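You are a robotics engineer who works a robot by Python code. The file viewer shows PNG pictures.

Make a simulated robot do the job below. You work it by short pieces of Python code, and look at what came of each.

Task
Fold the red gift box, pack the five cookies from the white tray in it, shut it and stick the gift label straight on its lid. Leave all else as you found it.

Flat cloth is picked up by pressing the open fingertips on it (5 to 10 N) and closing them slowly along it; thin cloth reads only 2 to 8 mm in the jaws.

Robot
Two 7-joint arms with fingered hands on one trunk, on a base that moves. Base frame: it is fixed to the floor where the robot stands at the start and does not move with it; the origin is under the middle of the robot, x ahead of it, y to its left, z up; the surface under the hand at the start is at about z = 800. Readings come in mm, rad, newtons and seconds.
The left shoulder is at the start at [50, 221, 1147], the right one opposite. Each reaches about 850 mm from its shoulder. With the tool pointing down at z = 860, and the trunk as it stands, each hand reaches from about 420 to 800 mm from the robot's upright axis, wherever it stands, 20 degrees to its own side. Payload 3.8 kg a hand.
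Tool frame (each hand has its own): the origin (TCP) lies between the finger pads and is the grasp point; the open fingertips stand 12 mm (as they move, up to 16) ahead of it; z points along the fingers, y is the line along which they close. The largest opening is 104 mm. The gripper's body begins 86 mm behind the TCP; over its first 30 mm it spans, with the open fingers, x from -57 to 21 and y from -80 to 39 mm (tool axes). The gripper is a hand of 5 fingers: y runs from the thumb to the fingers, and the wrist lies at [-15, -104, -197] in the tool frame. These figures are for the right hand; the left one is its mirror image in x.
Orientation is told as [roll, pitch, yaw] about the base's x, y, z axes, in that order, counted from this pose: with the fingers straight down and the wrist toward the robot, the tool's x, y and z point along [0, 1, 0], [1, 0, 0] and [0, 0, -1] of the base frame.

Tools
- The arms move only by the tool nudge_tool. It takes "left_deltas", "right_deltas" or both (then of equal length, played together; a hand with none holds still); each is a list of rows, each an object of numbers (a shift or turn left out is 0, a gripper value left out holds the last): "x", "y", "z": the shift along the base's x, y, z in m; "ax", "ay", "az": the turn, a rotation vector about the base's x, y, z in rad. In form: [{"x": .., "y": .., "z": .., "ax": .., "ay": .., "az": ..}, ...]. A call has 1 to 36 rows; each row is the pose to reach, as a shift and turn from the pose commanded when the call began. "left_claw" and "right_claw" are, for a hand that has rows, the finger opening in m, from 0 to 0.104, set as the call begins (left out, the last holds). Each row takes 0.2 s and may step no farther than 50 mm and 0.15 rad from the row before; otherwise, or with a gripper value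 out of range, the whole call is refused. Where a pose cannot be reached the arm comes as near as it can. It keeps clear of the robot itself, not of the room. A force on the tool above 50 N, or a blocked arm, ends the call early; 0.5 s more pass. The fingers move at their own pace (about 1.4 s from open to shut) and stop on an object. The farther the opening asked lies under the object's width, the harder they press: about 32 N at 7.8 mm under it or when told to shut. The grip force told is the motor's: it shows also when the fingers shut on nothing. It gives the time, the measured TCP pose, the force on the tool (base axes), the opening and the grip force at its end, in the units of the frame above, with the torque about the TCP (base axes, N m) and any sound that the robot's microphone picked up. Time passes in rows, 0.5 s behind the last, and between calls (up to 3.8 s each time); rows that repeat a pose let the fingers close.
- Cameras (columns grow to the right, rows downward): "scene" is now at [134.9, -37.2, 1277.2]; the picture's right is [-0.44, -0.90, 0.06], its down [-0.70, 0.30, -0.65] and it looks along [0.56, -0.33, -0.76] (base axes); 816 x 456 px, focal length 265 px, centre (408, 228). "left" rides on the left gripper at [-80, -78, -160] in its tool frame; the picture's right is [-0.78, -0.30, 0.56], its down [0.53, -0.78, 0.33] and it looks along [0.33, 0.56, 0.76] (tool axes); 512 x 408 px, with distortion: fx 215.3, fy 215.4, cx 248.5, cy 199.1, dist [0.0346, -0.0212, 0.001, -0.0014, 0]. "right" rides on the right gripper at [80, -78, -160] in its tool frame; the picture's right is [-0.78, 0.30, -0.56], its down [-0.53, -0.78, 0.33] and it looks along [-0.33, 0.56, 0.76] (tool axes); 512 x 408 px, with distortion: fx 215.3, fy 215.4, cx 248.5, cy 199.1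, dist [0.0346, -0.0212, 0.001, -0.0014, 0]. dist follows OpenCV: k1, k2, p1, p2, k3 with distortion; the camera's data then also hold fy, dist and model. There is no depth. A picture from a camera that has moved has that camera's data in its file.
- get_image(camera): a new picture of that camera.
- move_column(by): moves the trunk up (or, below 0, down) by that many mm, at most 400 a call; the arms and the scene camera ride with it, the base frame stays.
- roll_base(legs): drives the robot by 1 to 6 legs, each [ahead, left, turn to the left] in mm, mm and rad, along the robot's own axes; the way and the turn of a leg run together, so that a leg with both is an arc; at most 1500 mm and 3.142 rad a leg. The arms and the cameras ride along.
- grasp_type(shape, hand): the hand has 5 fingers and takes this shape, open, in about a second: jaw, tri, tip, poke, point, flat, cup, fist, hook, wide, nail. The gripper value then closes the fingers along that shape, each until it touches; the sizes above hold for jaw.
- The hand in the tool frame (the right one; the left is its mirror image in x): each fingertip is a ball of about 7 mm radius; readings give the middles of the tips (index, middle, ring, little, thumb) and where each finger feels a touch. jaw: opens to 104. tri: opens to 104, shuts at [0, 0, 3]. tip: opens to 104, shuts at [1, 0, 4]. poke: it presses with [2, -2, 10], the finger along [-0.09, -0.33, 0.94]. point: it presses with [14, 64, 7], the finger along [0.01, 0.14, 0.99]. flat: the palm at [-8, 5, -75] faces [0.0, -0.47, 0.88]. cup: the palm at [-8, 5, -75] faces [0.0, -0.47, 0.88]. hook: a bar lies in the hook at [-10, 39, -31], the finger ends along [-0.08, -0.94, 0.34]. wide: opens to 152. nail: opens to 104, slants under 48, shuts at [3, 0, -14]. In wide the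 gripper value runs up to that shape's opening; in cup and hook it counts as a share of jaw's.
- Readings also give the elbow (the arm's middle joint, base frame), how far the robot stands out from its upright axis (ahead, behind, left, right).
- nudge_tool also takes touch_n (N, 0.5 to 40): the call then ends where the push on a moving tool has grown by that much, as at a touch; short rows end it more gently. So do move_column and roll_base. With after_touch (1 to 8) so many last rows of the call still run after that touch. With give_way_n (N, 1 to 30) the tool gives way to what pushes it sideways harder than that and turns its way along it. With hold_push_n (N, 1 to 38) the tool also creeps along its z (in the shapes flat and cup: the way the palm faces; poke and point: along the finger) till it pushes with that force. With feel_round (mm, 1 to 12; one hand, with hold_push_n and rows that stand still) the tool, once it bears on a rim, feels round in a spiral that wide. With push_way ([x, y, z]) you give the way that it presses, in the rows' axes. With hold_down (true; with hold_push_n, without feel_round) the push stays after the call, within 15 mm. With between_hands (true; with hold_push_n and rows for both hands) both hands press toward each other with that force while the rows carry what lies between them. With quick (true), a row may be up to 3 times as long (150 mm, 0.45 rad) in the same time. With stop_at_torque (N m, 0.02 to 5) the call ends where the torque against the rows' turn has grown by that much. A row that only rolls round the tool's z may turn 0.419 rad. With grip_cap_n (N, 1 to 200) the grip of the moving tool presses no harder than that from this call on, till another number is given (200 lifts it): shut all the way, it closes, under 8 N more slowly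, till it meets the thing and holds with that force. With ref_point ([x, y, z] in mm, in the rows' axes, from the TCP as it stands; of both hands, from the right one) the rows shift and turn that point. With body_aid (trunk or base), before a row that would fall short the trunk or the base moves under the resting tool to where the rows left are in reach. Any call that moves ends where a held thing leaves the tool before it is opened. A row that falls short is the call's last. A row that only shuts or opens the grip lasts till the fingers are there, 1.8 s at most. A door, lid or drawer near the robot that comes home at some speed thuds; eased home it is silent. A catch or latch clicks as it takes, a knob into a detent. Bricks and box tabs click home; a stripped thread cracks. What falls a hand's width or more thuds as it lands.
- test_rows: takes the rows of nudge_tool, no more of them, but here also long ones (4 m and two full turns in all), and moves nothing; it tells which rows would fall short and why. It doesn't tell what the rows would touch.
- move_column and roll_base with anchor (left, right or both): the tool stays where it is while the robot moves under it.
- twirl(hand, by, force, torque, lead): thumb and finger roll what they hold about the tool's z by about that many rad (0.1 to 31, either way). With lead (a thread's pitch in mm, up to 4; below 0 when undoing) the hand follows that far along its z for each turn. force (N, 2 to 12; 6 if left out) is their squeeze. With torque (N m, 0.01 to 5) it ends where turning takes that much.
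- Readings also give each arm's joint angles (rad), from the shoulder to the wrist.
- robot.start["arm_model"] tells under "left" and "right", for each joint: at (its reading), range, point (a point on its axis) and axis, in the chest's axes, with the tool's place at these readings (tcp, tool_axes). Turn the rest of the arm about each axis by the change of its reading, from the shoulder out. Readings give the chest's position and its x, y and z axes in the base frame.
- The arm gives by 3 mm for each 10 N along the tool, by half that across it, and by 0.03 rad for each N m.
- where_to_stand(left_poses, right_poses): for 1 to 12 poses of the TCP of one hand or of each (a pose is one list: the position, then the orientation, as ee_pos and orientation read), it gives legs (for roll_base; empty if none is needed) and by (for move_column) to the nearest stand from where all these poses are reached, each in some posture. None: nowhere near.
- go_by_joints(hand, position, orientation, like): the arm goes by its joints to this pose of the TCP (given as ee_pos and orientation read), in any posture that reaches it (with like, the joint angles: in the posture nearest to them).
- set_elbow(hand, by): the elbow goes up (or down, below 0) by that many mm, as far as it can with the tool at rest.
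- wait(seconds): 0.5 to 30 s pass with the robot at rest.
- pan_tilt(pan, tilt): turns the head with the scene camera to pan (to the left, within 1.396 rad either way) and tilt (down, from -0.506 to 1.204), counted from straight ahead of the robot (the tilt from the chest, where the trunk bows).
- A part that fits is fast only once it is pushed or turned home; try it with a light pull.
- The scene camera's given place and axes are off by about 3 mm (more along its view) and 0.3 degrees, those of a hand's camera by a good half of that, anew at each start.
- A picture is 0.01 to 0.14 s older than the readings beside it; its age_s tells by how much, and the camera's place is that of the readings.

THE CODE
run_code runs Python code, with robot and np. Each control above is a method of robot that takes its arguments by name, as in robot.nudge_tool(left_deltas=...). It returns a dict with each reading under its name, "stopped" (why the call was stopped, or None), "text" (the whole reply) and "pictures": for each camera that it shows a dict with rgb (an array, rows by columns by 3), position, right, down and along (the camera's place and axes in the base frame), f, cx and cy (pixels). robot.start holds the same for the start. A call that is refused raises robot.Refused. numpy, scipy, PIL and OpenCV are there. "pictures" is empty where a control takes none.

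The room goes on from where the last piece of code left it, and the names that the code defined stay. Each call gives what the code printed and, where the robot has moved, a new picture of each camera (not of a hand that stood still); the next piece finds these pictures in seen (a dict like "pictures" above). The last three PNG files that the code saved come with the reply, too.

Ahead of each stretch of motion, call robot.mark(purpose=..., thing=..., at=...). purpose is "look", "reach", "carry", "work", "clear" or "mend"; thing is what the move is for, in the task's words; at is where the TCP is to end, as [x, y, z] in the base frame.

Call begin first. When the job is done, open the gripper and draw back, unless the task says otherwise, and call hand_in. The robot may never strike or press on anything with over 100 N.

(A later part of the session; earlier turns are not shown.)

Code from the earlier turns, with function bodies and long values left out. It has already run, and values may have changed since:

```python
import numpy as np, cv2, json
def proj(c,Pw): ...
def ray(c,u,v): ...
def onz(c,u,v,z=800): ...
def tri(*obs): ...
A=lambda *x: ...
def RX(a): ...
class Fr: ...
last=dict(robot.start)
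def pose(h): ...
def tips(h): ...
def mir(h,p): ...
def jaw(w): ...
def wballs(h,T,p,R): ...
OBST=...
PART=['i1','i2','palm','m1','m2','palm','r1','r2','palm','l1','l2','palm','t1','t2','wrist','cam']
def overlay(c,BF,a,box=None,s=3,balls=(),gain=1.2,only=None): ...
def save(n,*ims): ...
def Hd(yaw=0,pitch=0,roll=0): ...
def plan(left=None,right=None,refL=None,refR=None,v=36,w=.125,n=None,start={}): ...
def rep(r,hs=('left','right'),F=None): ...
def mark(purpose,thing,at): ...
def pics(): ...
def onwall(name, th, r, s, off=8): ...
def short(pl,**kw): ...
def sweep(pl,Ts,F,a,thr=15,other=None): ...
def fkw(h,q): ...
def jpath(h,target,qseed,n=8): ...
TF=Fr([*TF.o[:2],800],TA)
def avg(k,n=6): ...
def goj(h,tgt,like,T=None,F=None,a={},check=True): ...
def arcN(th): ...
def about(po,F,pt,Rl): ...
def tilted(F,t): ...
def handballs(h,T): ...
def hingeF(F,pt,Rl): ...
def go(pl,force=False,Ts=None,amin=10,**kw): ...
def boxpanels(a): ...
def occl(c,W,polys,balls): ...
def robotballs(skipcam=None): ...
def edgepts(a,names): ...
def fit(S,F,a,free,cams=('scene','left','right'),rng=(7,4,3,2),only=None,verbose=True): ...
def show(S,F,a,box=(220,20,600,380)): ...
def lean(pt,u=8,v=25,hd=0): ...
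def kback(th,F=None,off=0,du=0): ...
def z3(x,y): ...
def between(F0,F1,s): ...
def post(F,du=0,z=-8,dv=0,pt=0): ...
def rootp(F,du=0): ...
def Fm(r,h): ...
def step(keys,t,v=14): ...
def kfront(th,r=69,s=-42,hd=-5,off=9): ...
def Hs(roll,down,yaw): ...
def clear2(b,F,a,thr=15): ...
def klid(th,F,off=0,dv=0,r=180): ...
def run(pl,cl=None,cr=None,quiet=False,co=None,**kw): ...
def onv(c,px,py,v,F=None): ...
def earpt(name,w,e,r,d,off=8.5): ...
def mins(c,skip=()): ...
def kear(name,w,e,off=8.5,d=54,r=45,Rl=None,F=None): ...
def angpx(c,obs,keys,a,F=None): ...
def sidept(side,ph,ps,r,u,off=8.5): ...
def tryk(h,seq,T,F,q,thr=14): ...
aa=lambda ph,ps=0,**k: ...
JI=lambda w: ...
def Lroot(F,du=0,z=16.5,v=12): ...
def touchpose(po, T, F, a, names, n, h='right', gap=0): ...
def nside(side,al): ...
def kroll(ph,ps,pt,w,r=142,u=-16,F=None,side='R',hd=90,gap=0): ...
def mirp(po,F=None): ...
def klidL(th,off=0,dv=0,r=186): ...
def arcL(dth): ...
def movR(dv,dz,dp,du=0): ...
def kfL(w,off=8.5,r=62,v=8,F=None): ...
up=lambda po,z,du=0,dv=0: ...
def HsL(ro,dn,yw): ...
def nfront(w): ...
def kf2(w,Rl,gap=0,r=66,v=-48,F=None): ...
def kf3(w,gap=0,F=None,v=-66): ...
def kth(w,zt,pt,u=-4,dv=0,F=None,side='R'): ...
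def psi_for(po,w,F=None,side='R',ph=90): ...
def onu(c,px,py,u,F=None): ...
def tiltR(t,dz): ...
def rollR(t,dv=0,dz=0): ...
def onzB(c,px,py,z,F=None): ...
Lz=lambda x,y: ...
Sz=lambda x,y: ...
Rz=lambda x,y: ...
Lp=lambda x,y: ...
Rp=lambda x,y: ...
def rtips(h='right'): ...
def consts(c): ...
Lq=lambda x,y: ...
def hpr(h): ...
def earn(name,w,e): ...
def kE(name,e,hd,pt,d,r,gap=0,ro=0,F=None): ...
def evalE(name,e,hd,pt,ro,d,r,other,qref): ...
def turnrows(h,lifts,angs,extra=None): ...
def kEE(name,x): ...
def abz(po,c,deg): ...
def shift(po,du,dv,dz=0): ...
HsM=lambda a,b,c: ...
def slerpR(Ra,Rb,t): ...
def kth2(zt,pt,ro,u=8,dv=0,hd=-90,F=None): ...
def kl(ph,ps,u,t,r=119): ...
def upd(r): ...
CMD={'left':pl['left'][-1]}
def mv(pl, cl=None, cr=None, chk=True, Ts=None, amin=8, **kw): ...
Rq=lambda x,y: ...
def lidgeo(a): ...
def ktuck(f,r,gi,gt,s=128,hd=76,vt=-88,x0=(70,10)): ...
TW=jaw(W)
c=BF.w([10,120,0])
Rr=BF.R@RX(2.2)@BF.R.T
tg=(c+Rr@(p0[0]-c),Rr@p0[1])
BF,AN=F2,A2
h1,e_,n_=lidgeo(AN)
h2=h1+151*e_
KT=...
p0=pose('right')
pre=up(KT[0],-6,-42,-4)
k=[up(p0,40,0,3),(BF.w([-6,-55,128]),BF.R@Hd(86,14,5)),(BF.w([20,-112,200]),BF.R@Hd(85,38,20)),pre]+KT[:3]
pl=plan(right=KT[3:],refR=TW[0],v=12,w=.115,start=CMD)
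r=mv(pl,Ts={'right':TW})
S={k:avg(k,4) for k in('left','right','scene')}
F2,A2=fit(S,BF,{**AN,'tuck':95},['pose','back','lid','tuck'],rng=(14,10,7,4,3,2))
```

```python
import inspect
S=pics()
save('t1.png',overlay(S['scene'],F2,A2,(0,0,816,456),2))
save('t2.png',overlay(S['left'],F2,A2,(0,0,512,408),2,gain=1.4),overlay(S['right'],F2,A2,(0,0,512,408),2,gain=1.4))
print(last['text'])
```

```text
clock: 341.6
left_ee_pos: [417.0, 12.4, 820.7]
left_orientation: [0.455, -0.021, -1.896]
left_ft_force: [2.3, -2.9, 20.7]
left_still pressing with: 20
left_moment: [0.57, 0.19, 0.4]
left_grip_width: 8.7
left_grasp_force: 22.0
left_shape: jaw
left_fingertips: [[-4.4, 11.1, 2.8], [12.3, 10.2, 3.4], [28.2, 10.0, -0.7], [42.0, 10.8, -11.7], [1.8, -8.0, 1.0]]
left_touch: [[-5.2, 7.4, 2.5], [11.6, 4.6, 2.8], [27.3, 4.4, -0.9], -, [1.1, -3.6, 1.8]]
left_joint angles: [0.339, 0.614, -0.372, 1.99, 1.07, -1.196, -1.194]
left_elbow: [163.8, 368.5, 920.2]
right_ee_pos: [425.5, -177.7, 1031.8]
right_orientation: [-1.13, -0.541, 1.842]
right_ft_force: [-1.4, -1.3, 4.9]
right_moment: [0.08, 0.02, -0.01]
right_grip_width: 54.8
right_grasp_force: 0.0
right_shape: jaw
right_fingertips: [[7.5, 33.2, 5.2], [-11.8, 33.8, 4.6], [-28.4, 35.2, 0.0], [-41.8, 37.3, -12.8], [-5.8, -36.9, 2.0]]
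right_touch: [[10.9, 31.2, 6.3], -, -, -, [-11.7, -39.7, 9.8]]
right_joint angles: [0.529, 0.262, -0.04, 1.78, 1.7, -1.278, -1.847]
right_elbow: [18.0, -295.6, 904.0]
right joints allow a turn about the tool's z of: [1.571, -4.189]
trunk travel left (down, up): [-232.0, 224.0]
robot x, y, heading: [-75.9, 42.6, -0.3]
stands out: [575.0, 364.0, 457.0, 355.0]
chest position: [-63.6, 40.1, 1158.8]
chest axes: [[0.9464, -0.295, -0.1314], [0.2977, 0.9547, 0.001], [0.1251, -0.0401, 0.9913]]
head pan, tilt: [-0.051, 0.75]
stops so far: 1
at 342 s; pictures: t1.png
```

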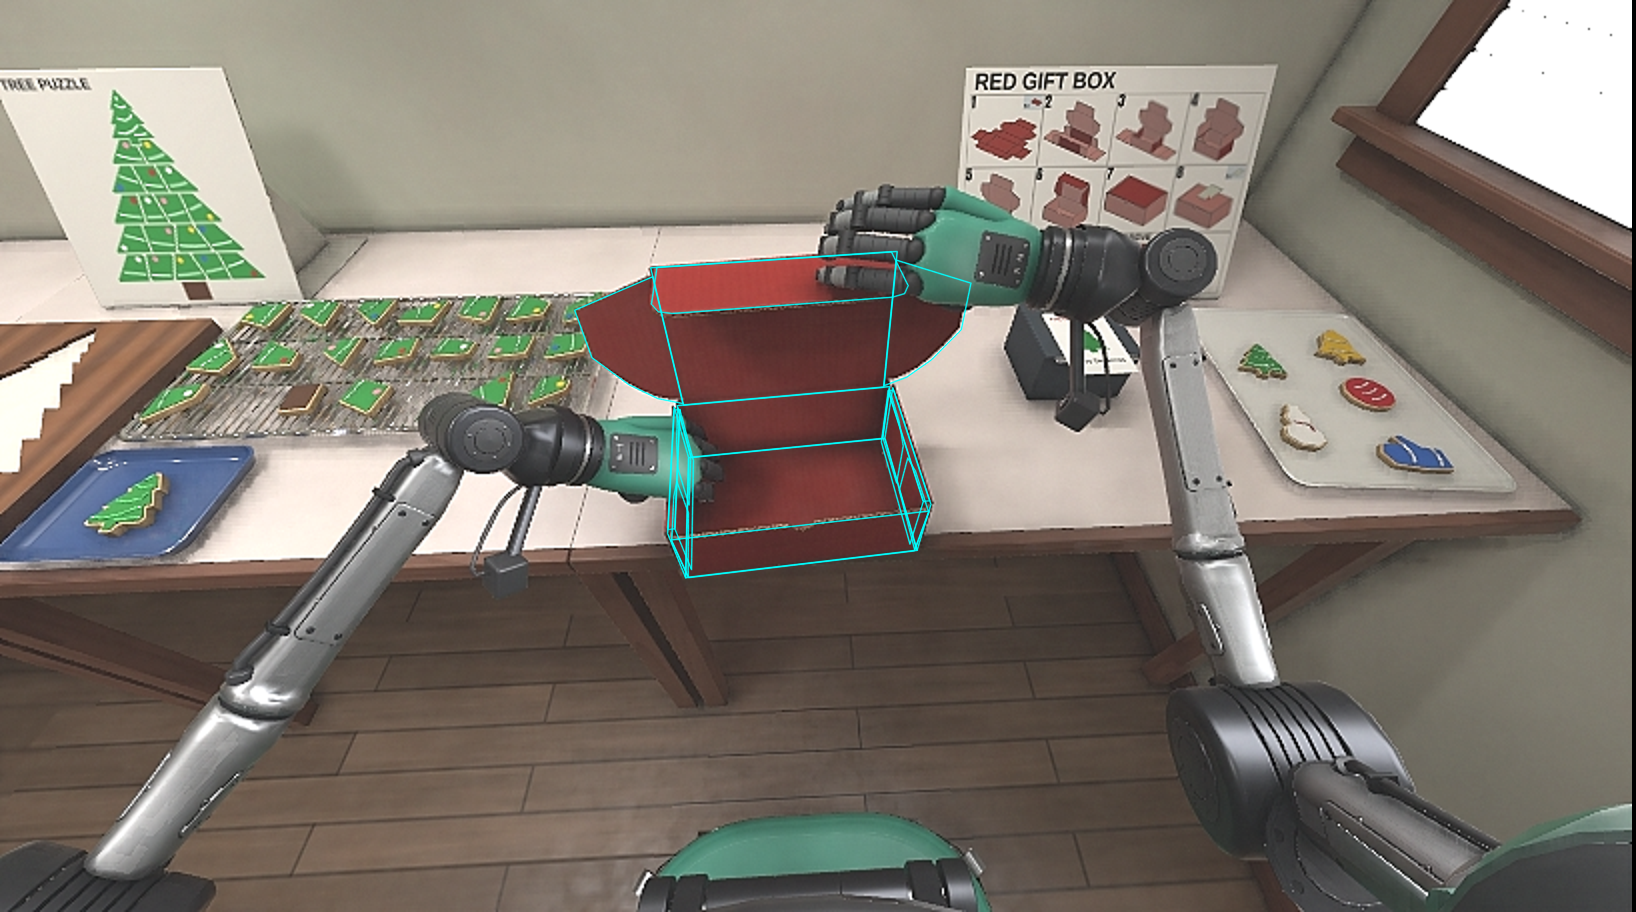

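```python
print(OBST, PART)
print(TW, h1,h2,e_,n_)
print([ (BF.l(k[0]).round(1)) for k in KT], hpr('right'))
rtips('right'); rtips('left')
print(BF.l(CMD['left'][0]), BF.l(pose('left')[0]))
```

```text
{'disp': (array([ 183., -392.,    0.]), array([ 293., -273.,   84.])), 'label': (array([ 148., -378.,   76.]), array([ 266., -293.,   86.])), 'rack': (array([128., 270.,   0.]), array([430., 750.,  32.])), 'card': (array([ 400., -610.,    0.]), array([ 620., -200.,  275.])), 'table': (array([   0., -830.,  -40.]), array([ 660., 1500.,    0.])), 'rwall': (array([-900., -900., -800.]), array([ 700., -826.,  900.]))} ['i1', 'i2', 'palm', 'm1', 'm2', 'palm', 'r1', 'r2', 'palm', 'l1', 'l2', 'palm', 't1', 't2', 'wrist', 'cam']
[[  6.          34.           3.48076923]
 [-11.          34.           4.        ]
 [-27.51923077  35.           0.        ]
 [-42.51923077  34.40384615 -15.63461538]
 [  0.         -35.           2.48076923]] [80.47997155  0.         83.44971658] [ 98.48829666   0.         233.37203055] [0.11926043 0.         0.99286301] [ 0.99286301  0.         -0.11926043]
[array([  99.4, -149.1,  235.5]), array([102.5, -99.7, 235.9]), array([103.3, -70.5, 237.5]), array([100. , -69.4, 240.9]), array([ 93. , -69.2, 242.9]), array([ 83.7, -68.2, 242.1]), array([ 75.6, -65.7, 236.7]), array([ 70.2, -63.5, 228.2])] (np.float64(72.9), np.float64(54.6), np.float64(-50.8))
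right tips [[54.5, -36.7, 240.7], [65.5, -40.2, 256.2], [71.8, -45.2, 271.4], [70.4, -54.5, 287.6], [90.7, -93.1, 216.1]] 
 touch [[54.0, -36.8, 236.6], None, None, None, [100.7, -91.2, 216.3]]
left tips [[9.6, 104.6, 16.0], [24.9, 104.7, 22.8], [37.4, 104.2, 33.4], [44.9, 103.3, 49.4], [15.6, 123.5, 19.9]] 
 touch [[9.0, 108.4, 15.8], [24.4, 110.3, 22.9], [36.8, 109.9, 33.1], None, [15.1, 119.1, 19.0]]
[ 11.35810249 115.13375426   9.49      ] [ 13.04215653 115.61057916  20.2       ]
at 342 s; pictures: none, as the robot has not moved
```

```python
BF=F2;AN=dict(A2);h1,e_,n_=lidgeo(AN);h2=h1+151*e_
rtips('right');print(h1,h2)
for args in [(88,45,0,0),(72,43,1,2),(55,40,4,8)]:
    k=ktuck(*args);print(args,BF.l(k[0][0]).round(1),k[1:])
k1=ktuck(72,43,1,3,vt=-95)[0];k2=ktuck(54,41,4,9,vt=-110)[0];k3=ktuck(46,40,10,18,vt=-165)[0]
k4=(k3[0]+BF.R@A(-25,-75,15),slerpR(k3[1],TF.R@Hd(-20,0,0),.25))
HOV=(TF.w(A(110,-450,190)),TF.R@Hd(-25,0,0))
pl=plan(right=[k1,k2,k3,k4,HOV],start=CMD,v=30)
print(short(pl))
for i,po in enumerate(pl['right']):
    a=dict(AN);a['tuck']=46 if i>5 else 92
    b=wballs('right',TW,*po)
    print(i,BF.l(po[0]).round(),clear2(b,BF,dict(AN,tuck=46),14))
```

```text
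right tips [[48.5, -37.8, 240.7], [59.4, -41.8, 256.2], [65.5, -47.1, 271.4], [63.7, -56.2, 287.6], [82.5, -95.6, 216.1]] 
 touch [[48.1, -37.9, 236.6], None, None, None, [92.6, -94.1, 216.3]]
[80.7408903   0.         83.44018928] [ 96.48414777   0.         233.61725092]
(88, 45, 0, 0) [ 69.5 -65.8 233.5] (array([ 56., -44.]), np.float64(0.0))
(72, 43, 1, 2) [ 73.4 -68.3 239. ] (array([ 58., -28.]), np.float64(0.0))
(55, 40, 4, 8) [ 78.2 -71.1 243.2] (array([58., -7.]), np.float64(0.0))
N=27 every row is in reach
0 [ 65. -66. 230.] {'lid:t2': 5, 'tuck:m1': 13, 'tuck:m2': 5, 'tuck:r1': 2, 'tuck:r2': -9, 'tuck:l1': 7, 'tuck:l2': -1, 'dustR:t2': 13}
1 [ 68. -68. 233.] {'lid:t2': 3, 'tuck:m1': 2, 'tuck:m2': -2, 'tuck:r1': -1, 'tuck:r2': -4, 'tuck:l1': 12, 'tuck:l2': 10, 'dustR:t2': 11}
2 [ 71. -71. 237.] {'lid:t2': 2, 'tuck:i1': 9, 'tuck:i2': 8, 'tuck:m1': -6, 'tuck:m2': -9, 'tuck:r1': 6, 'tuck:r2': 6, 'dustR:t2': 9}
3 [ 73. -75. 239.] {'lid:t2': 2, 'tuck:i1': 0, 'tuck:i2': 0, 'tuck:m1': -1, 'tuck:m2': -3, 'tuck:r2': 13, 'dustR:t2': 7}
4 [ 74. -79. 241.] {'lid:t2': 4, 'tuck:i1': -9, 'tuck:i2': -8, 'tuck:m1': 7, 'tuck:m2': 2, 'dustR:t2': 7}
5 [ 76. -85. 242.] {'lid:t2': 6, 'tuck:i1': -3, 'tuck:i2': -8, 'tuck:m2': 7, 'dustR:t2': 7}
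6 [ 77. -92. 243.] {'lid:t2': 8, 'tuck:i1': 5, 'tuck:i2': -3, 'tuck:m2': 11, 'dustR:t2': 8}
7 [  79. -104.  244.] {'lid:t2': 12, 'tuck:i2': 2, 'dustR:t2': 9}
8 [  80. -125.  245.] {'tuck:i2': 6, 'dustR:t2': 10}
9 [  79. -148.  245.] {'dustR:t2': 12}
10 [  77. -168.  247.] {}
11 [  71. -187.  252.] {}
12 [  62. -206.  257.] {}
13 [  55. -226.  260.] {}
14 [  51. -246.  260.] {}
15 [  46. -265.  259.] {}
16 [  42. -285.  258.] {}
17 [  38. -305.  255.] {}
18 [  34. -324.  251.] {}
19 [  31. -344.  247.] {}
20 [  28. -364.  241.] {}
21 [  26. -385.  234.] {}
22 [  23. -405.  226.] {}
23 [  22. -425.  217.] {}
24 [  21. -445.  207.] {}
25 [  20. -465.  195.] {}
26 [  20. -474.  190.] {}
at 342 s; pictures: scene
```

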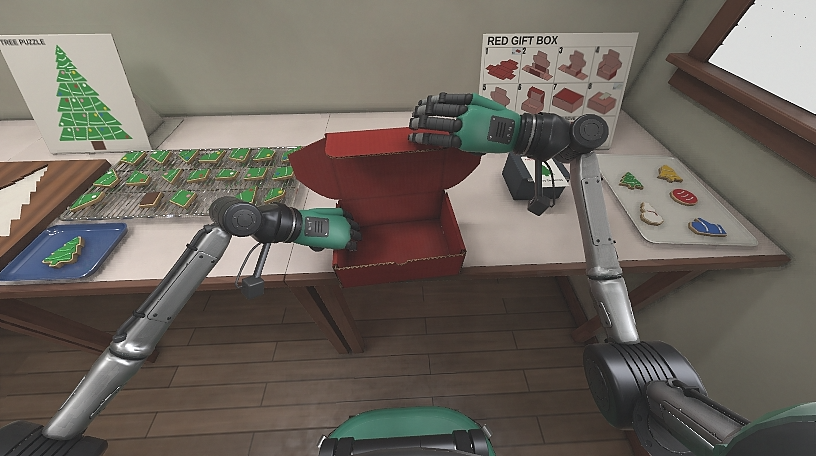

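```python
k1=ktuck(70,43,1,3,vt=-96)[0];k2=ktuck(50,41,4,9,vt=-112)[0];k3=ktuck(40,40,10,20,vt=-168)[0]
k4=(k3[0]+BF.R@A(-25,-75,15),slerpR(k3[1],TF.R@Hd(-20,0,0),.25))
pl=plan(right=[k1,k2,k3,k4,HOV],start=CMD,v=32)
mark('clear','red gift box',HOV[0])
r=mv(pl)
S=pics();save('t1.png',overlay(S['scene'],BF,dict(AN,tuck=46),(200,20,816,380),2))
save('t2.png',overlay(S['left'],BF,dict(AN,tuck=46),(0,0,512,408),2,gain=1.4),overlay(S['right'],BF,None,(0,0,512,408),2,gain=1.2))
```

```text
stopped: None t 348.3
  right B [  21.  -473.5  190.6] F [ 0.2 -0.9 -0.7] M [ 0.02  0.   -0.01] w 53.9 g 0.0 q [ 0.7  1.2 -0.2  1.8  0.9 -1.4  0.7]
  > left_still pressing with: 20
  > left_touch: [[-6.5, 6.8, 3.7], [11.0, 5.4, 2.8], [27.2, 3.3, -0.9], -, [1.3, -3.3, 1.3]]
  > right joints allow a turn about the tool's z of: [2.269, -2.094]
  > stops so far: 1
at 348 s; pictures: scene, right, t1.png
```

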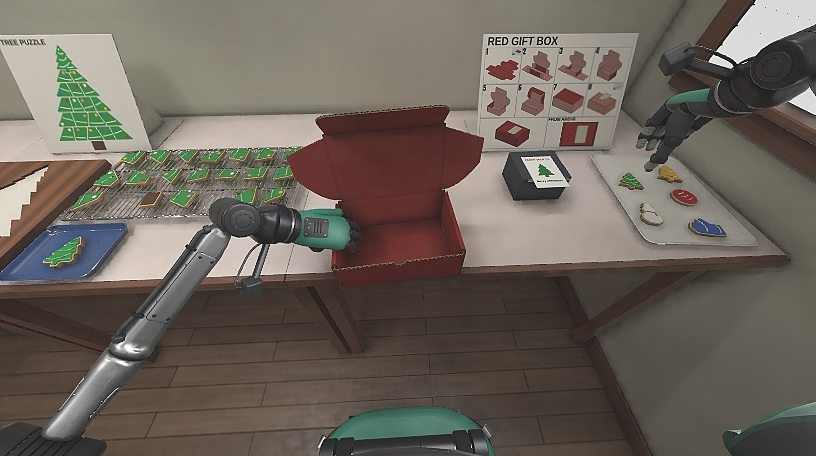

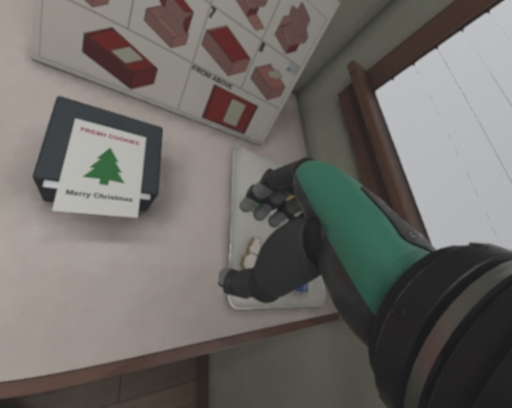

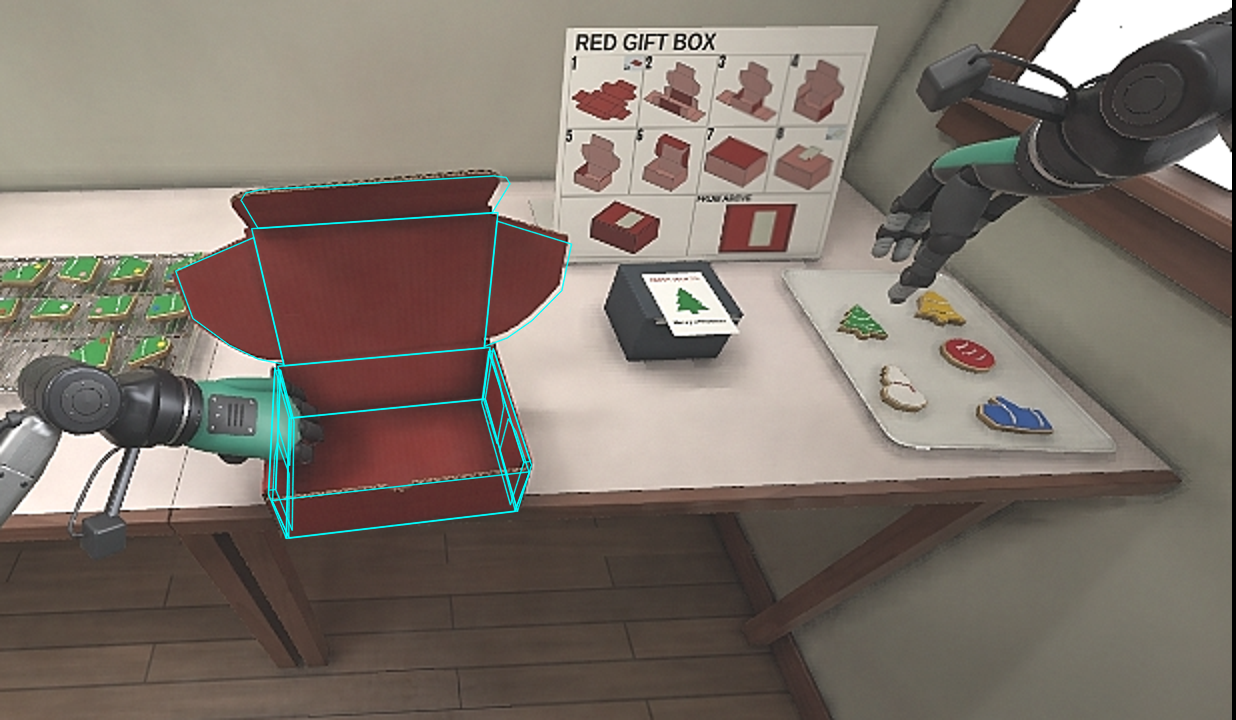

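```python
S={k:avg(k,4) for k in('scene','left','right')}
AN['tuck']=46
F3,A3=fit(S,BF,AN,['pose','back','lid','tuck','front','dustL','dustR'],('scene',),6)
F3,A3=fit(S,F3,A3,['pose','back','lid','tuck','front','dustL','dustR'],('scene',),3)
print(TF.l(F3.o),F3.deg-TF.deg,{k:round(float(v),1) for k,v in A3.items()})
save('t1.png',overlay(S['scene'],F3,A3,(260,80,520,310),4))
save('t2.png',overlay(S['left'],F3,A3,(0,0,512,408),2,gain=1.6))
print(pose('left')[0],last['left_ft_force'],last['left_moment'],hpr('left'))
```

```text
Traceback (most recent call last):
  File "code209", line 3, in <module>
    F3,A3=fit(S,BF,AN,['pose','back','lid','tuck','front','dustL','dustR'],('scene',),6)
          ~~~^^^^^^^^^^^^^^^^^^^^^^^^^^^^^^^^^^^^^^^^^^^^^^^^^^^^^^^^^^^^^^^^^^^^^^^^^^^
TypeError: 'int' object is not iterable
at 348 s; pictures: none, as the robot has not moved
```

```python
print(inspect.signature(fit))
F3,A3=fit(S,BF,AN,['pose','back','lid','tuck','front','dustL','dustR'],('scene',),(6,4,3))
print(TF.l(F3.o),F3.deg-TF.deg,{k:round(float(v),1) for k,v in A3.items()})
save('t1.png',overlay(S['scene'],F3,A3,(260,80,520,310),4))
save('t2.png',overlay(S['left'],F3,A3,(0,0,512,408),2,gain=1.6))
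print(pose('left')[0],last['left_ft_force'],last['left_moment'],hpr('left'))
```

```text
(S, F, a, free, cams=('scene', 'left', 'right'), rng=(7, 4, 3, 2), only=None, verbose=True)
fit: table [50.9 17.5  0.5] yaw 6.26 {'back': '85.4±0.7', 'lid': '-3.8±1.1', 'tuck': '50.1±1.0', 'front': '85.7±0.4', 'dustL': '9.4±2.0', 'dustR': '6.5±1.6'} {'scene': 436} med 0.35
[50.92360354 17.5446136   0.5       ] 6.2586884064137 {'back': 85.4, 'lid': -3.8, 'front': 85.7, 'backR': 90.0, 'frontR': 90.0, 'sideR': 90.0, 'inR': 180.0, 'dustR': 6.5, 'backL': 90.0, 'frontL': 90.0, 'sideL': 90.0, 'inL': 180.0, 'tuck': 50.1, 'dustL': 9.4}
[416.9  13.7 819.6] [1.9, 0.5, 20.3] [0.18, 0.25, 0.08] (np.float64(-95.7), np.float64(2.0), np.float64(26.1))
at 348 s; pictures: t1.png, t2.png
```

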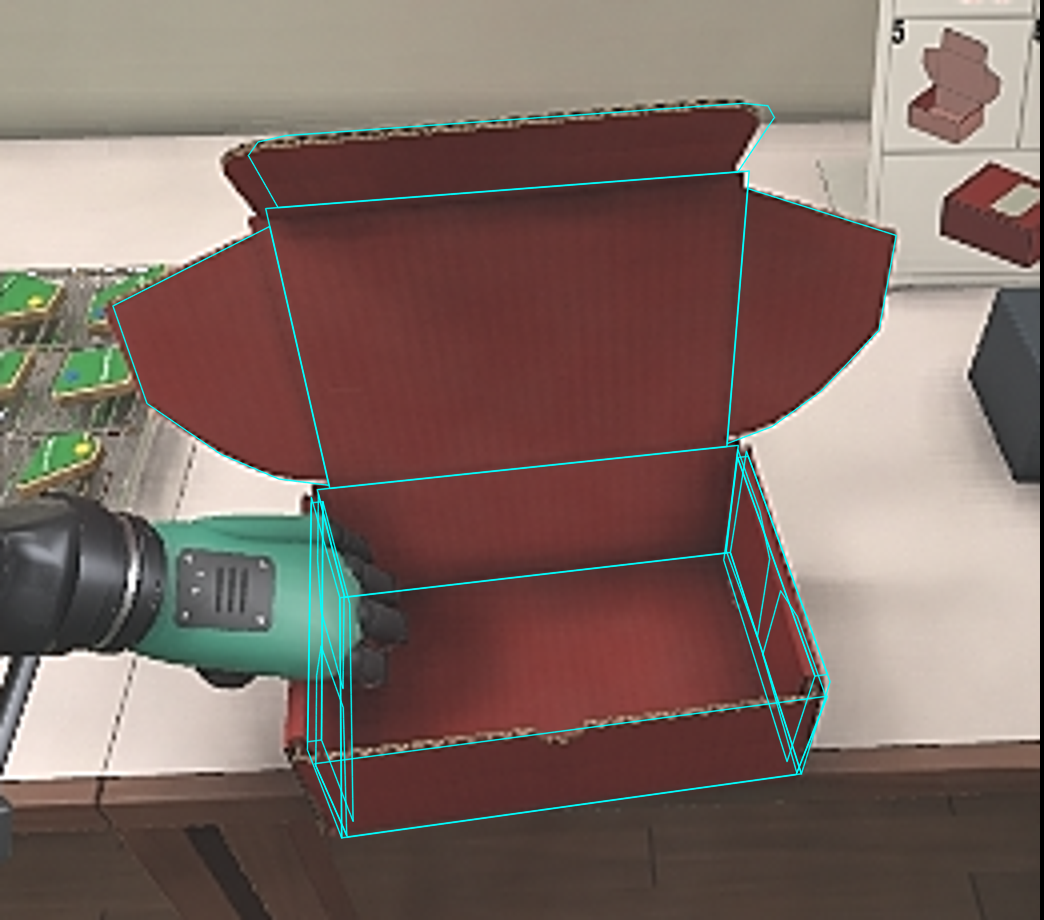

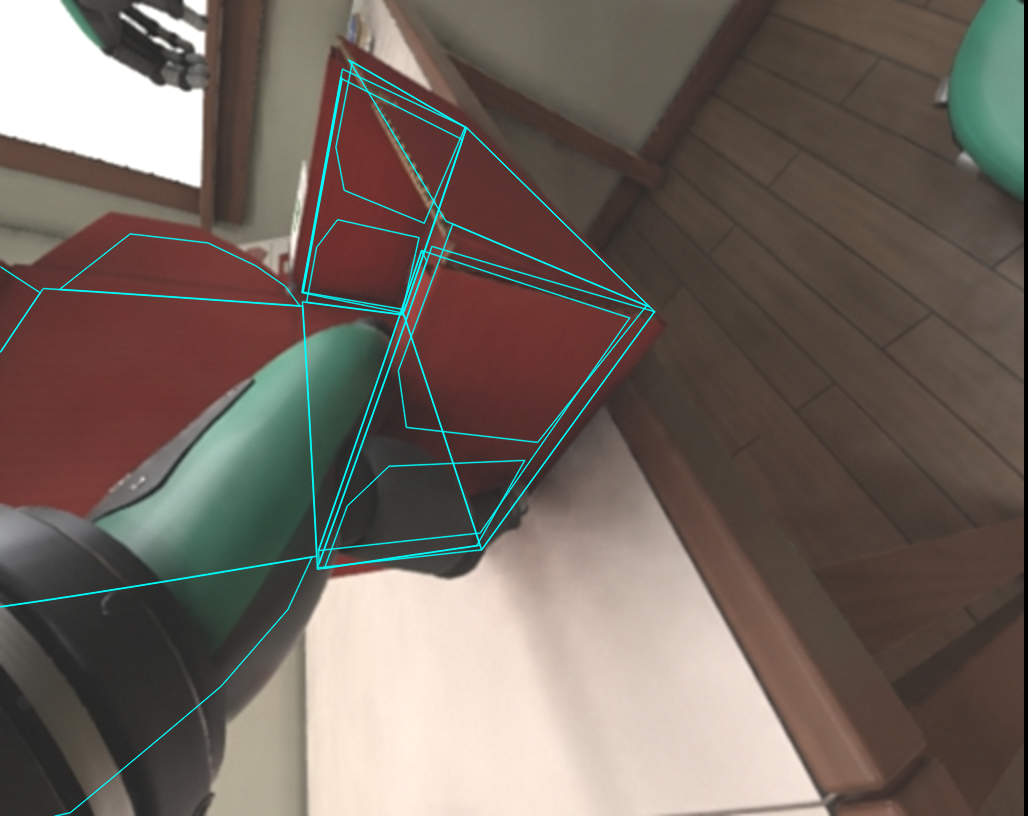

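```python
def rolled(S,F,ang,piv=A(0,117.6,0)):
    Rw=F.R@RX(-ang)@F.R.T;P0=F.w(piv);out={}
    for k,c in S.items():
        c=dict(c);c['position']=P0+Rw@(np.array(c['position'])-P0)
        for n in('right','down','along'): c[n]=Rw@np.array(c[n])
        out[k]=c
    return out
res={}
for ang in (-2,-3,-4,-5,-6):
    S2=rolled(S,BF,ang);print(ang,end=' ')
    res[ang]=fit(S2,BF,AN,['pose','back','lid','tuck','front','dustL','dustR'],('scene','left'),(6,4,3,2))
```

```text
-2 fit: table [47.4 18.3  0.5] yaw 4.13 {'back': '85.4±0.6', 'lid': '0.4±0.9', 'tuck': '44.3±0.6', 'front': '86.7±0.3', 'dustL': '3.1±1.2', 'dustR': '3.8±0.8'} {'scene': 477, 'left': 173} med 0.36
-3 fit: table [46.3 16.9  0.5] yaw 3.4 {'back': '86.7±0.6', 'lid': '-1.1±0.9', 'tuck': '45.3±0.7', 'front': '86.6±0.3', 'dustL': '1.8±1.1', 'dustR': '1.0±0.9'} {'scene': 445, 'left': 127} med 0.31
-4 fit: table [45.1 15.6  0.5] yaw 2.74 {'back': '89.0±0.6', 'lid': '-3.1±0.9', 'tuck': '44.8±0.7', 'front': '86.6±0.3', 'dustL': '-2.5±1.1', 'dustR': '-4.3±0.8'} {'scene': 432, 'left': 116} med 0.34
-5 fit: table [44.6 14.9  0.5] yaw 2.58 {'back': '90.2±0.6', 'lid': '-3.2±1.0', 'tuck': '41.8±0.8', 'front': '86.1±0.3', 'dustL': '-7.5±1.2', 'dustR': '-4.3±1.3'} {'scene': 398, 'left': 96} med 0.34
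-6 fit: table [43.9 13.8  0.5] yaw 2.31 {'back': '91.2±0.6', 'lid': '-3.4±1.0', 'tuck': '40.3±0.9', 'front': '85.8±0.3', 'dustL': '-10.2±1.2', 'dustR': '-5.7±1.2'} {'scene': 368, 'left': 90} med 0.27
at 348 s; pictures: none, as the robot has not moved
```

```python
c=avg('scene',8)
def ortho(c,F,z,a0,a1,b0,b1,s=3,grid=20,gain=1.):
    aa=np.arange(a1,a0,-1/s);bb=np.arange(b1,b0,-1/s);B_,A_=np.meshgrid(bb,aa)
    W=F.w(np.c_[A_.ravel(),B_.ravel(),np.full(A_.size,z)]);uv=proj(c,W).astype(np.float32)
    im=cv2.remap(np.clip(np.asarray(c['rgb'],np.float32)*gain,0,255),uv[:,0].reshape(A_.shape),uv[:,1].reshape(A_.shape),cv2.INTER_CUBIC).clip(0,255).astype(np.uint8).copy()
    if grid:
        for a in range(int(np.ceil(a0/grid))*grid,int(a1)+1,grid):
            y=int((a1-a)*s);cv2.line(im,(0,y),(12,y),(0,0,0),1);cv2.putText(im,str(a),(13,y+4),0,.38,(0,0,0),1)
            for b in range(int(np.ceil(b0/grid))*grid,int(b1)+1,grid): cv2.circle(im,(int((b1-b)*s),y),1,(0,0,255),-1)
        for b in range(int(np.ceil(b0/grid))*grid,int(b1)+1,grid):
            x=int((b1-b)*s);cv2.putText(im,str(b),(x-14,12),0,.36,(0,0,0),1)
    return im
save('t1.png',ortho(c,TF,11,0,380,-830,-500))
```

```text
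at 348 s; pictures: t1.png
```

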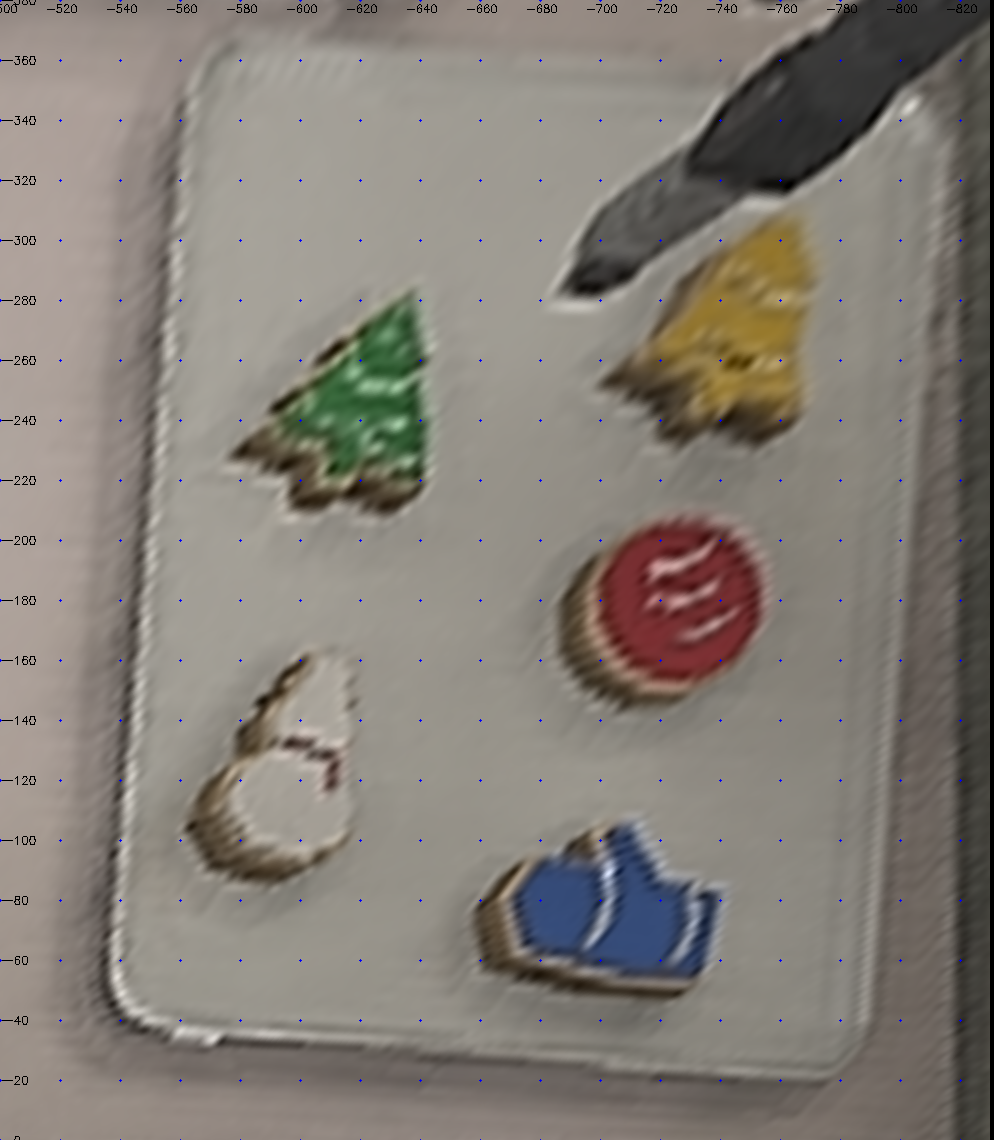

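```python
BF=Fr(TF.w(A(46.8,18.5,.5)),TF.deg+3.4);AN.update(back=86.5,lid=-.5,tuck=45,front=86.5,dustL=2,dustR=2)
B1=Fr(TF.w(A(90,-100,.5)),TF.deg)
p,R=pose('left');F=np.array(last['left_ft_force']);CMD['left']=(p-.56*F,R)
pl0=BF.l(p);Rl=BF.R.T@R;print(pl0,hpr('left'))
def Lat(F,dz): return F.w(pl0+A(0,0,dz)),F.R@Rl
ka=Lat(BF,1.2);kb=Lat(B1,1.2)
pl=plan(left=[kb],start={'left':ka},v=14)
pl['left']=[(CMD['left'][0]*.5+ka[0]*.5,R),ka]+pl['left']
print(short(pl))
q=np.array(last['left_joint angles'])
TL=mir('left',jaw(34)) if False else jaw(34)
k1=Lat(B1,45);k2=(B1.w(pl0+A(-15,20,110)),B1.R@Rl)
LH=(TF.w(A(80,360,175)),TF.R@Hd(-20,0,0))
k3=(B1.w(A(-25,250,170)),slerpR(k2[1],LH[1],.4))
q=tryk('left',[('slid',kb,AN),('k1',k1,AN),('k2',k2,AN),('k3',k3,AN),('LH',LH,AN)],TL,B1,q)
```

```text
[ 12.44832893 119.19566248  19.1       ] (np.float64(-94.2), np.float64(2.0), np.float64(26.1))
N=13 every row is in reach
slid [ 0.6  0.3 -0.6  1.7  0.9 -1.2 -1.2] e 0 0.0 mg 0.73 wr 454 elb [-220.  320.  120.] {'base:i2': 6, 'base:m2': 13, 'frontL:i1': 13, 'frontL:palm': 4, 'backL:i2': 11, 'backL:m2': 12, 'backL:r2': 14, 'sideL:i2': 14, 'sideL:palm': 1, 'ridgeL:i1': 8, 'ridgeL:palm': -1, 'inL:i1': 8, 'inL:i2': 8, 'inL:palm': -1, 'inL:m2': 9, 'inL:r2': 11, 'inL:l2': 11, 'table:i2': 9}
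k1 [ 0.7  0.3 -0.6  1.8  1.  -1.3 -1.1] e 0 0.0 mg 0.73 wr 441 elb [-210.  320.  130.] {'backL:i2': 11, 'backL:m2': 12, 'backL:r2': 14, 'sideL:i2': 14, 'ridgeL:r2': 12, 'inL:i2': 8, 'inL:m2': 9, 'inL:r2': 11}
k2 [ 0.8  0.4 -0.5  1.9  1.  -1.4 -1. ] e 0 0.0 mg 0.6 wr 411 elb [-190.  340.  150.] {}
k3 [ 0.6  0.6 -0.3  2.1  1.  -1.5 -0.5] e 0 0.0 mg 0.38 wr 354 elb [-230.  400.  150.] {}
LH [ 0.5  0.8  0.1  1.9  1.  -1.6 -0.1] e 0 0.0 mg 0.42 wr 401 elb [-280.  460.  180.] {}
at 348 s; pictures: scene
```

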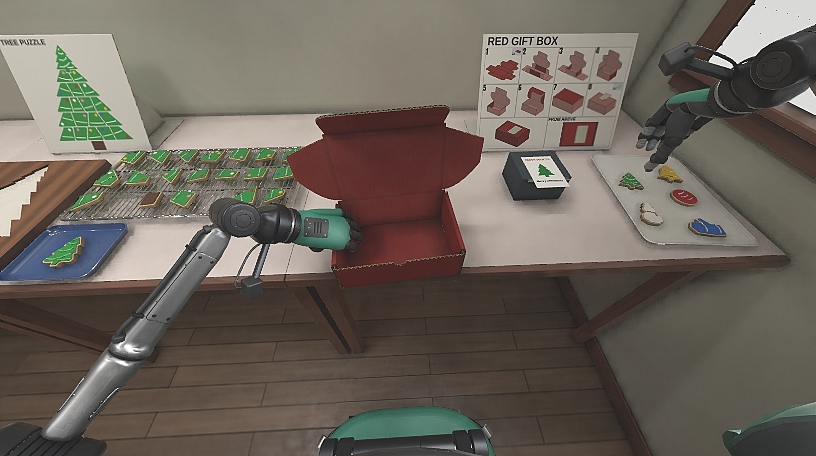

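```python
mark('carry','red gift box',kb[0])
r=mv(pl,chk=False)
print(hpr('left'))
S={k:avg(k,3) for k in('scene','left','right')}
F3,A3=fit(S,B1,AN,['pose','back','lid','tuck','front','dustL','dustR'],('scene','left'),(7,4,3,2))
save('t1.png',overlay(S['scene'],F3,A3,(300,70,620,310),4))
save('t2.png',overlay(S['left'],F3,A3,(0,0,512,408),2,gain=1.6),overlay(S['right'],F3,A3,(0,0,512,408),2,gain=1.2))
```

```text
stopped: None t 352.0
  left B [55.  -2.3 23.1] F [ 0.2 -0.4 -0.2] M [ 0.16 -0.04 -0.04] w 8.1 g 22.3 q [ 0.6  0.3 -0.6  1.7  0.9 -1.2 -1.1]
  > left_touch: [[-7.3, 7.0, 3.7], [11.6, 5.3, 4.9], [26.6, 5.8, 0.0], -, [0.3, -4.2, 2.5]]
  > left joints allow a turn about the tool's z of: [2.967, -1.222]
  > stops so far: 1
  off left [-0.6  0.3  2.8] 0.2
(np.float64(-97.6), np.float64(1.9), np.float64(25.9))
fit: table [  90.2 -102.5    0.5] yaw 0.41 {'back': '84.1±0.9', 'lid': '-3.3±1.5', 'tuck': '49.3±0.9', 'front': '88.3±0.3', 'dustL': '4.4±2.5', 'dustR': '6.1±1.3'} {'scene': 439, 'left': 118} med 0.5
at 352 s; pictures: scene, left, t1.png
```

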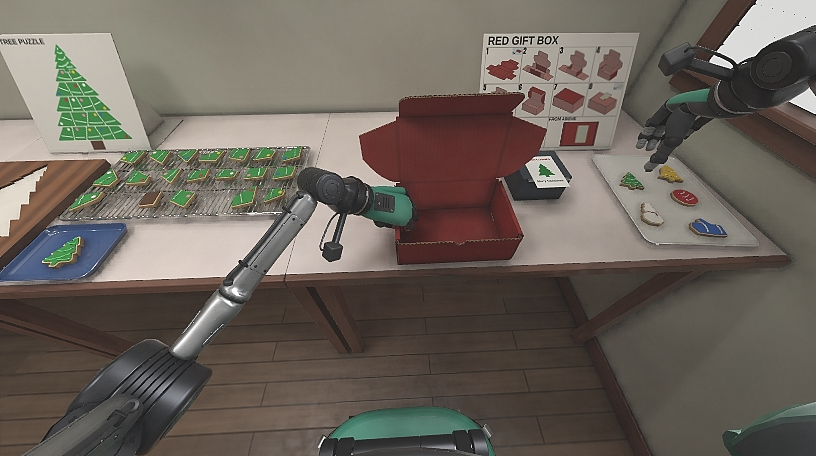

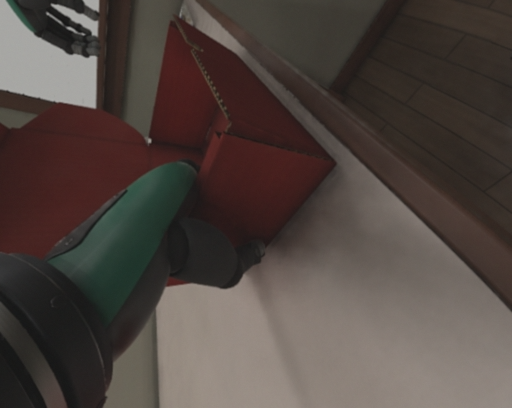

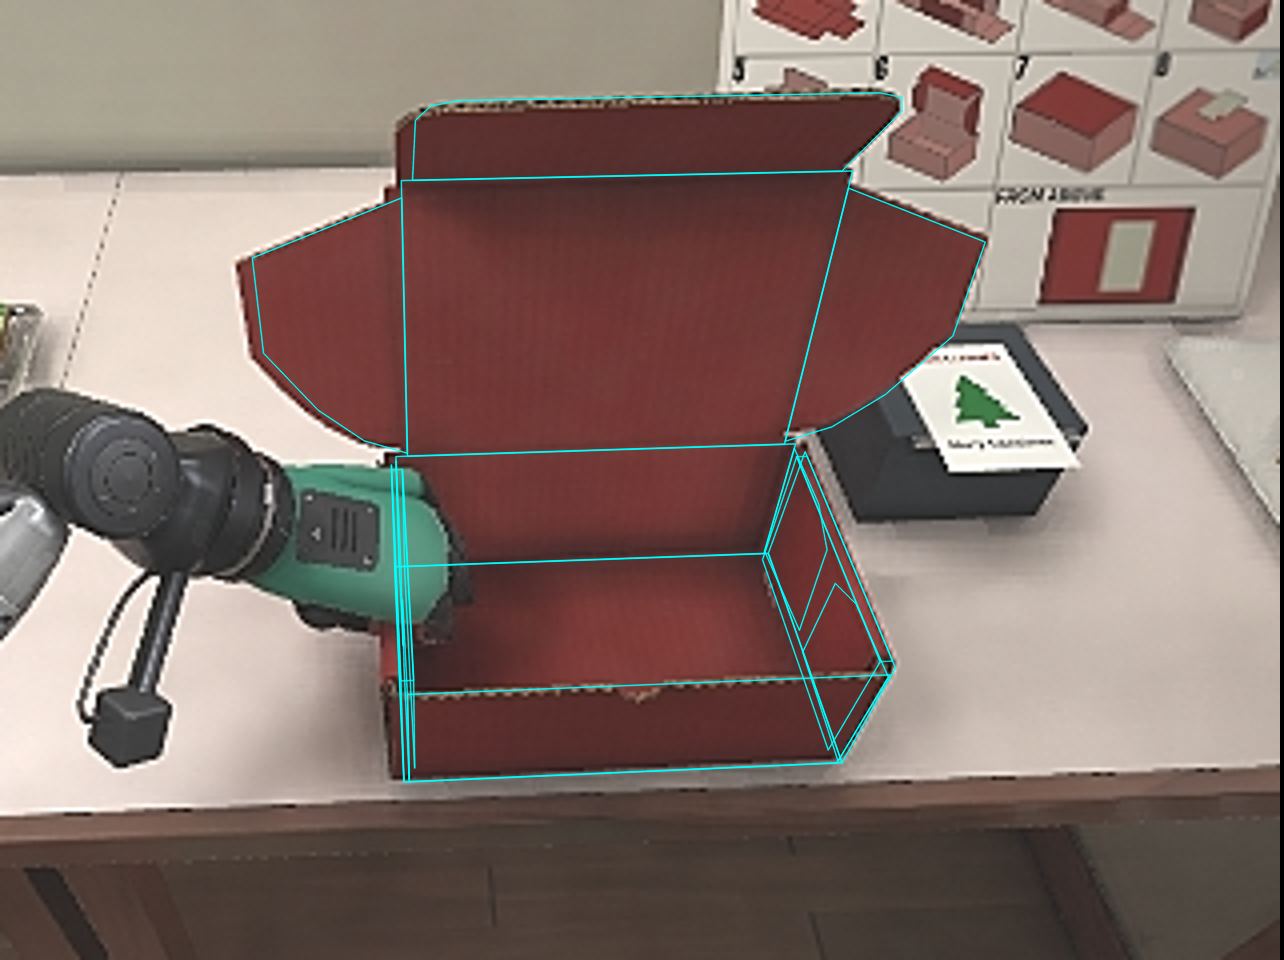

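```python
BF=B1
p,R=pose('left');kd=(p-A(0,0,3.2),R)
mark('carry','red gift box',kd[0])
r=mv({'left':[kd]},chk=False)
p,R=pose('left')
k1=(p+A(0,0,45),R);k2=(p+BF.R@A(-15,20,110),R)
k3=(B1.w(A(-25,250,170)),slerpR(R,LH[1],.4))
pl=plan(left=[k1,k2,k3,LH],start=CMD,v=34)
pl['left']=[CMD['left']]+pl['left']
print(short(pl),sweep(pl,{'left':jaw(36)},BF,AN,8))
mark('clear','red gift box',LH[0])
r=mv(pl,cl=36,Ts={'left':jaw(36)})
S={k:avg(k,3) for k in('scene','left','right')}
F3,A3=fit(S,B1,AN,['pose','back','lid','tuck','front','dustL','dustR'],('scene',),(7,4,3,2))
save('t1.png',overlay(S['scene'],F3,A3,(300,70,620,310),4))
```

```text
stopped: None t 353.0
  left B [ 10.7 118.9  19.5] F [-0.3  0.   2.5] M [ 0.12  0.02 -0.03] w 8.1 g 22.1 q [ 0.6  0.3 -0.6  1.7  0.9 -1.2 -1.2]
  > left_touch: [[-6.5, 6.6, 3.0], [10.5, 5.6, 3.0], [27.0, 4.1, -0.3], -, [-0.6, -3.4, 1.3]]
  > left joints allow a turn about the tool's z of: [2.967, -1.222]
  > stops so far: 1
N=17 every row is in reach {'l:base': (6, 'i2', 0), 'l:frontL': (5, 'palm', 0), 'l:sideL': (1, 'palm', 0), 'l:ridgeL': (-1, 'palm', 0), 'l:inL': (-1, 'palm', 0), 'hands': (340, 'palm', 'cam', 3)}
stopped: None t 357.9
  left B [ -9.  459.3 173.8] F [ 0.3 -0.9  0.3] M [-0.02  0.03  0.04] w 34.3 g 0.0 q [ 0.5  0.7  0.2  2.   0.9 -1.7 -0.1]
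  > left joints allow a turn about the tool's z of: [2.967, -1.047]
  > stops so far: 1
fit: table [ 87.  -98.6   0.5] yaw -0.76 {'back': '87.3±0.7', 'lid': '-3.9±1.2', 'tuck': '46.6±0.7', 'front': '85.4±0.3', 'dustL': '2.6±1.9', 'dustR': '3.6±1.0'} {'scene': 462} med 0.29
at 358 s; pictures: scene, left, t1.png
```

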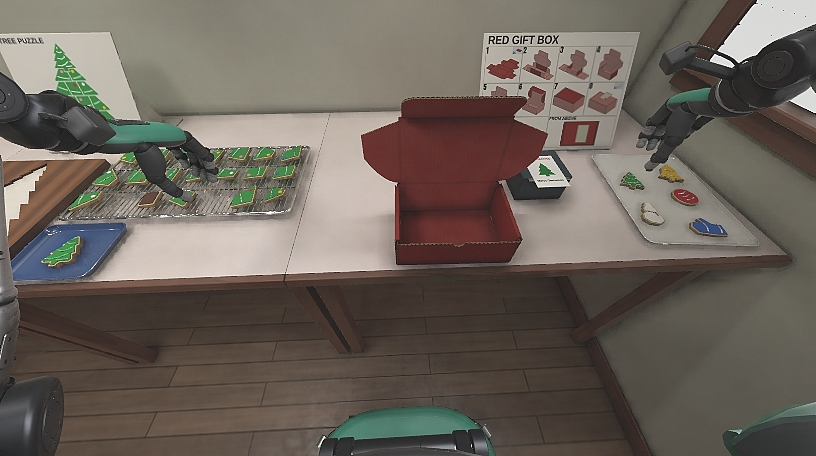

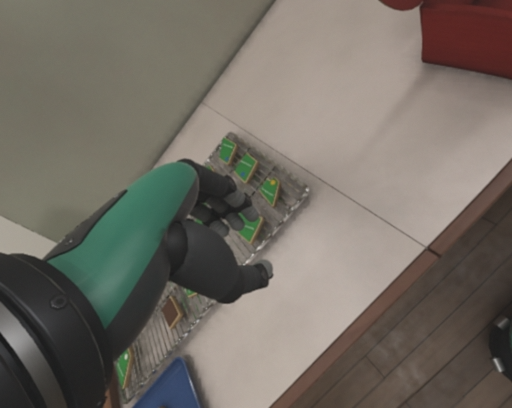

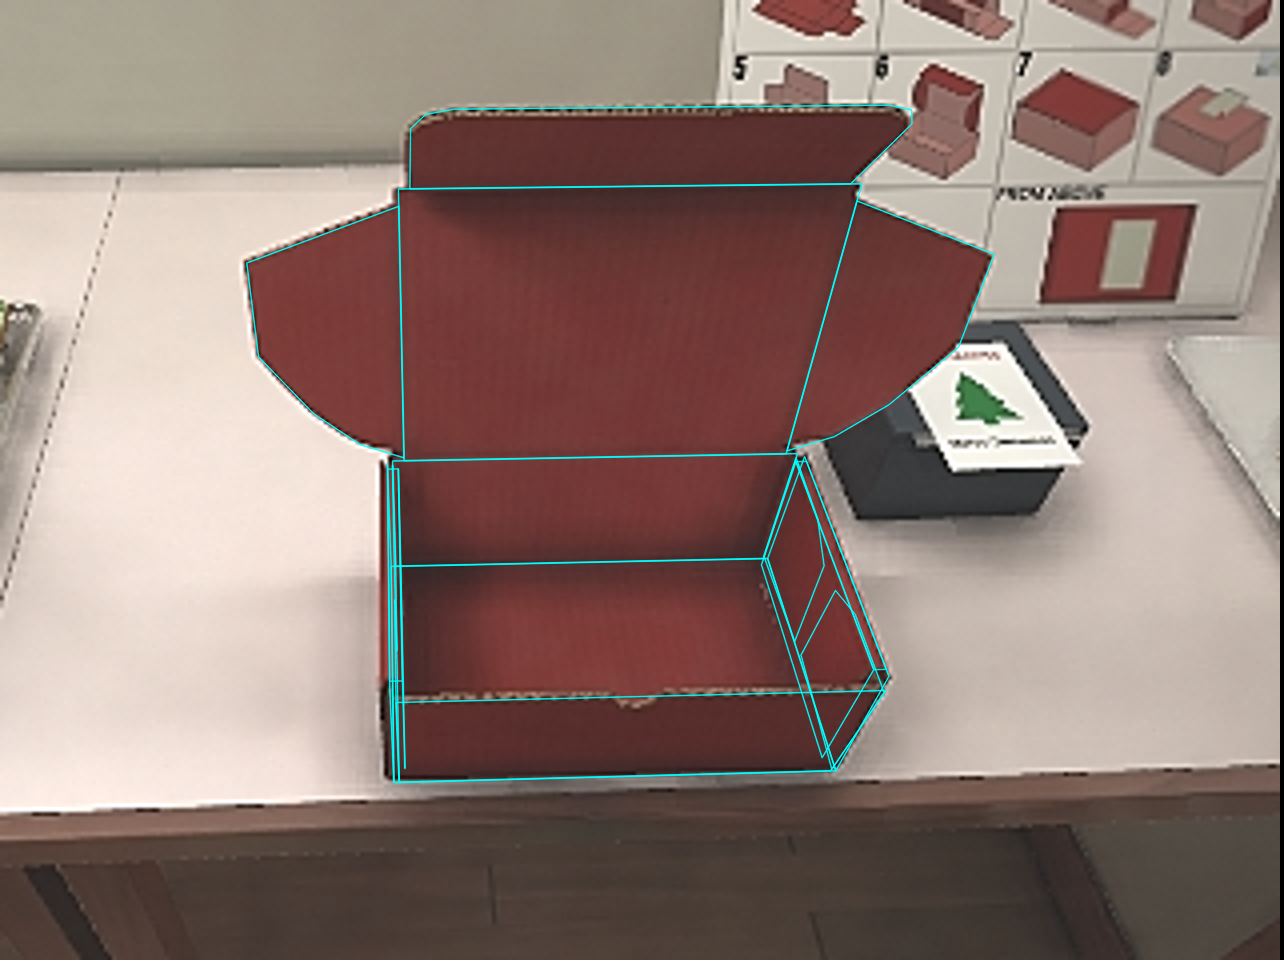

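```python
BF=F3;AN=dict(A3)
S={k:avg(k,4) for k in('scene','right')}
save('t1.png',overlay(S['scene'],BF,None,(560,0,816,300),4))
save('t2.png',overlay(S['right'],BF,None,(200,0,512,408),3))
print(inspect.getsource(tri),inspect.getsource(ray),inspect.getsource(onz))
print(tips('right'),tips('left'))
```

```text
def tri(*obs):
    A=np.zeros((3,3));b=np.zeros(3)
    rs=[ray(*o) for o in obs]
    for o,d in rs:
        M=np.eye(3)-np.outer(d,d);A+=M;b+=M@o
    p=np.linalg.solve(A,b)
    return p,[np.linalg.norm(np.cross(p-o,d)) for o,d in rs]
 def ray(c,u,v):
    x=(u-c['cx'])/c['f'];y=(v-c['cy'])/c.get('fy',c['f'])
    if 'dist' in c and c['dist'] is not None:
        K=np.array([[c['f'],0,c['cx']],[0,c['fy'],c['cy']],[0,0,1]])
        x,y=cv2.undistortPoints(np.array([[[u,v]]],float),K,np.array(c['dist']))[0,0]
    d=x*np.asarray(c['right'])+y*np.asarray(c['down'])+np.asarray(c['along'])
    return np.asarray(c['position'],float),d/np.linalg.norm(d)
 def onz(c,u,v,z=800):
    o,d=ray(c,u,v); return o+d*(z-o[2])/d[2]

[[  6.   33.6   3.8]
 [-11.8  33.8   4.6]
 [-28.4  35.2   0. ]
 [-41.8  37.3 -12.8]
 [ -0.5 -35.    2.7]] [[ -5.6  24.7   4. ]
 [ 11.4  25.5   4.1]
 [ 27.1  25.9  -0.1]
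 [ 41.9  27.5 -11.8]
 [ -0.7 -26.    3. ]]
at 358 s; pictures: t1.png, t2.png
```

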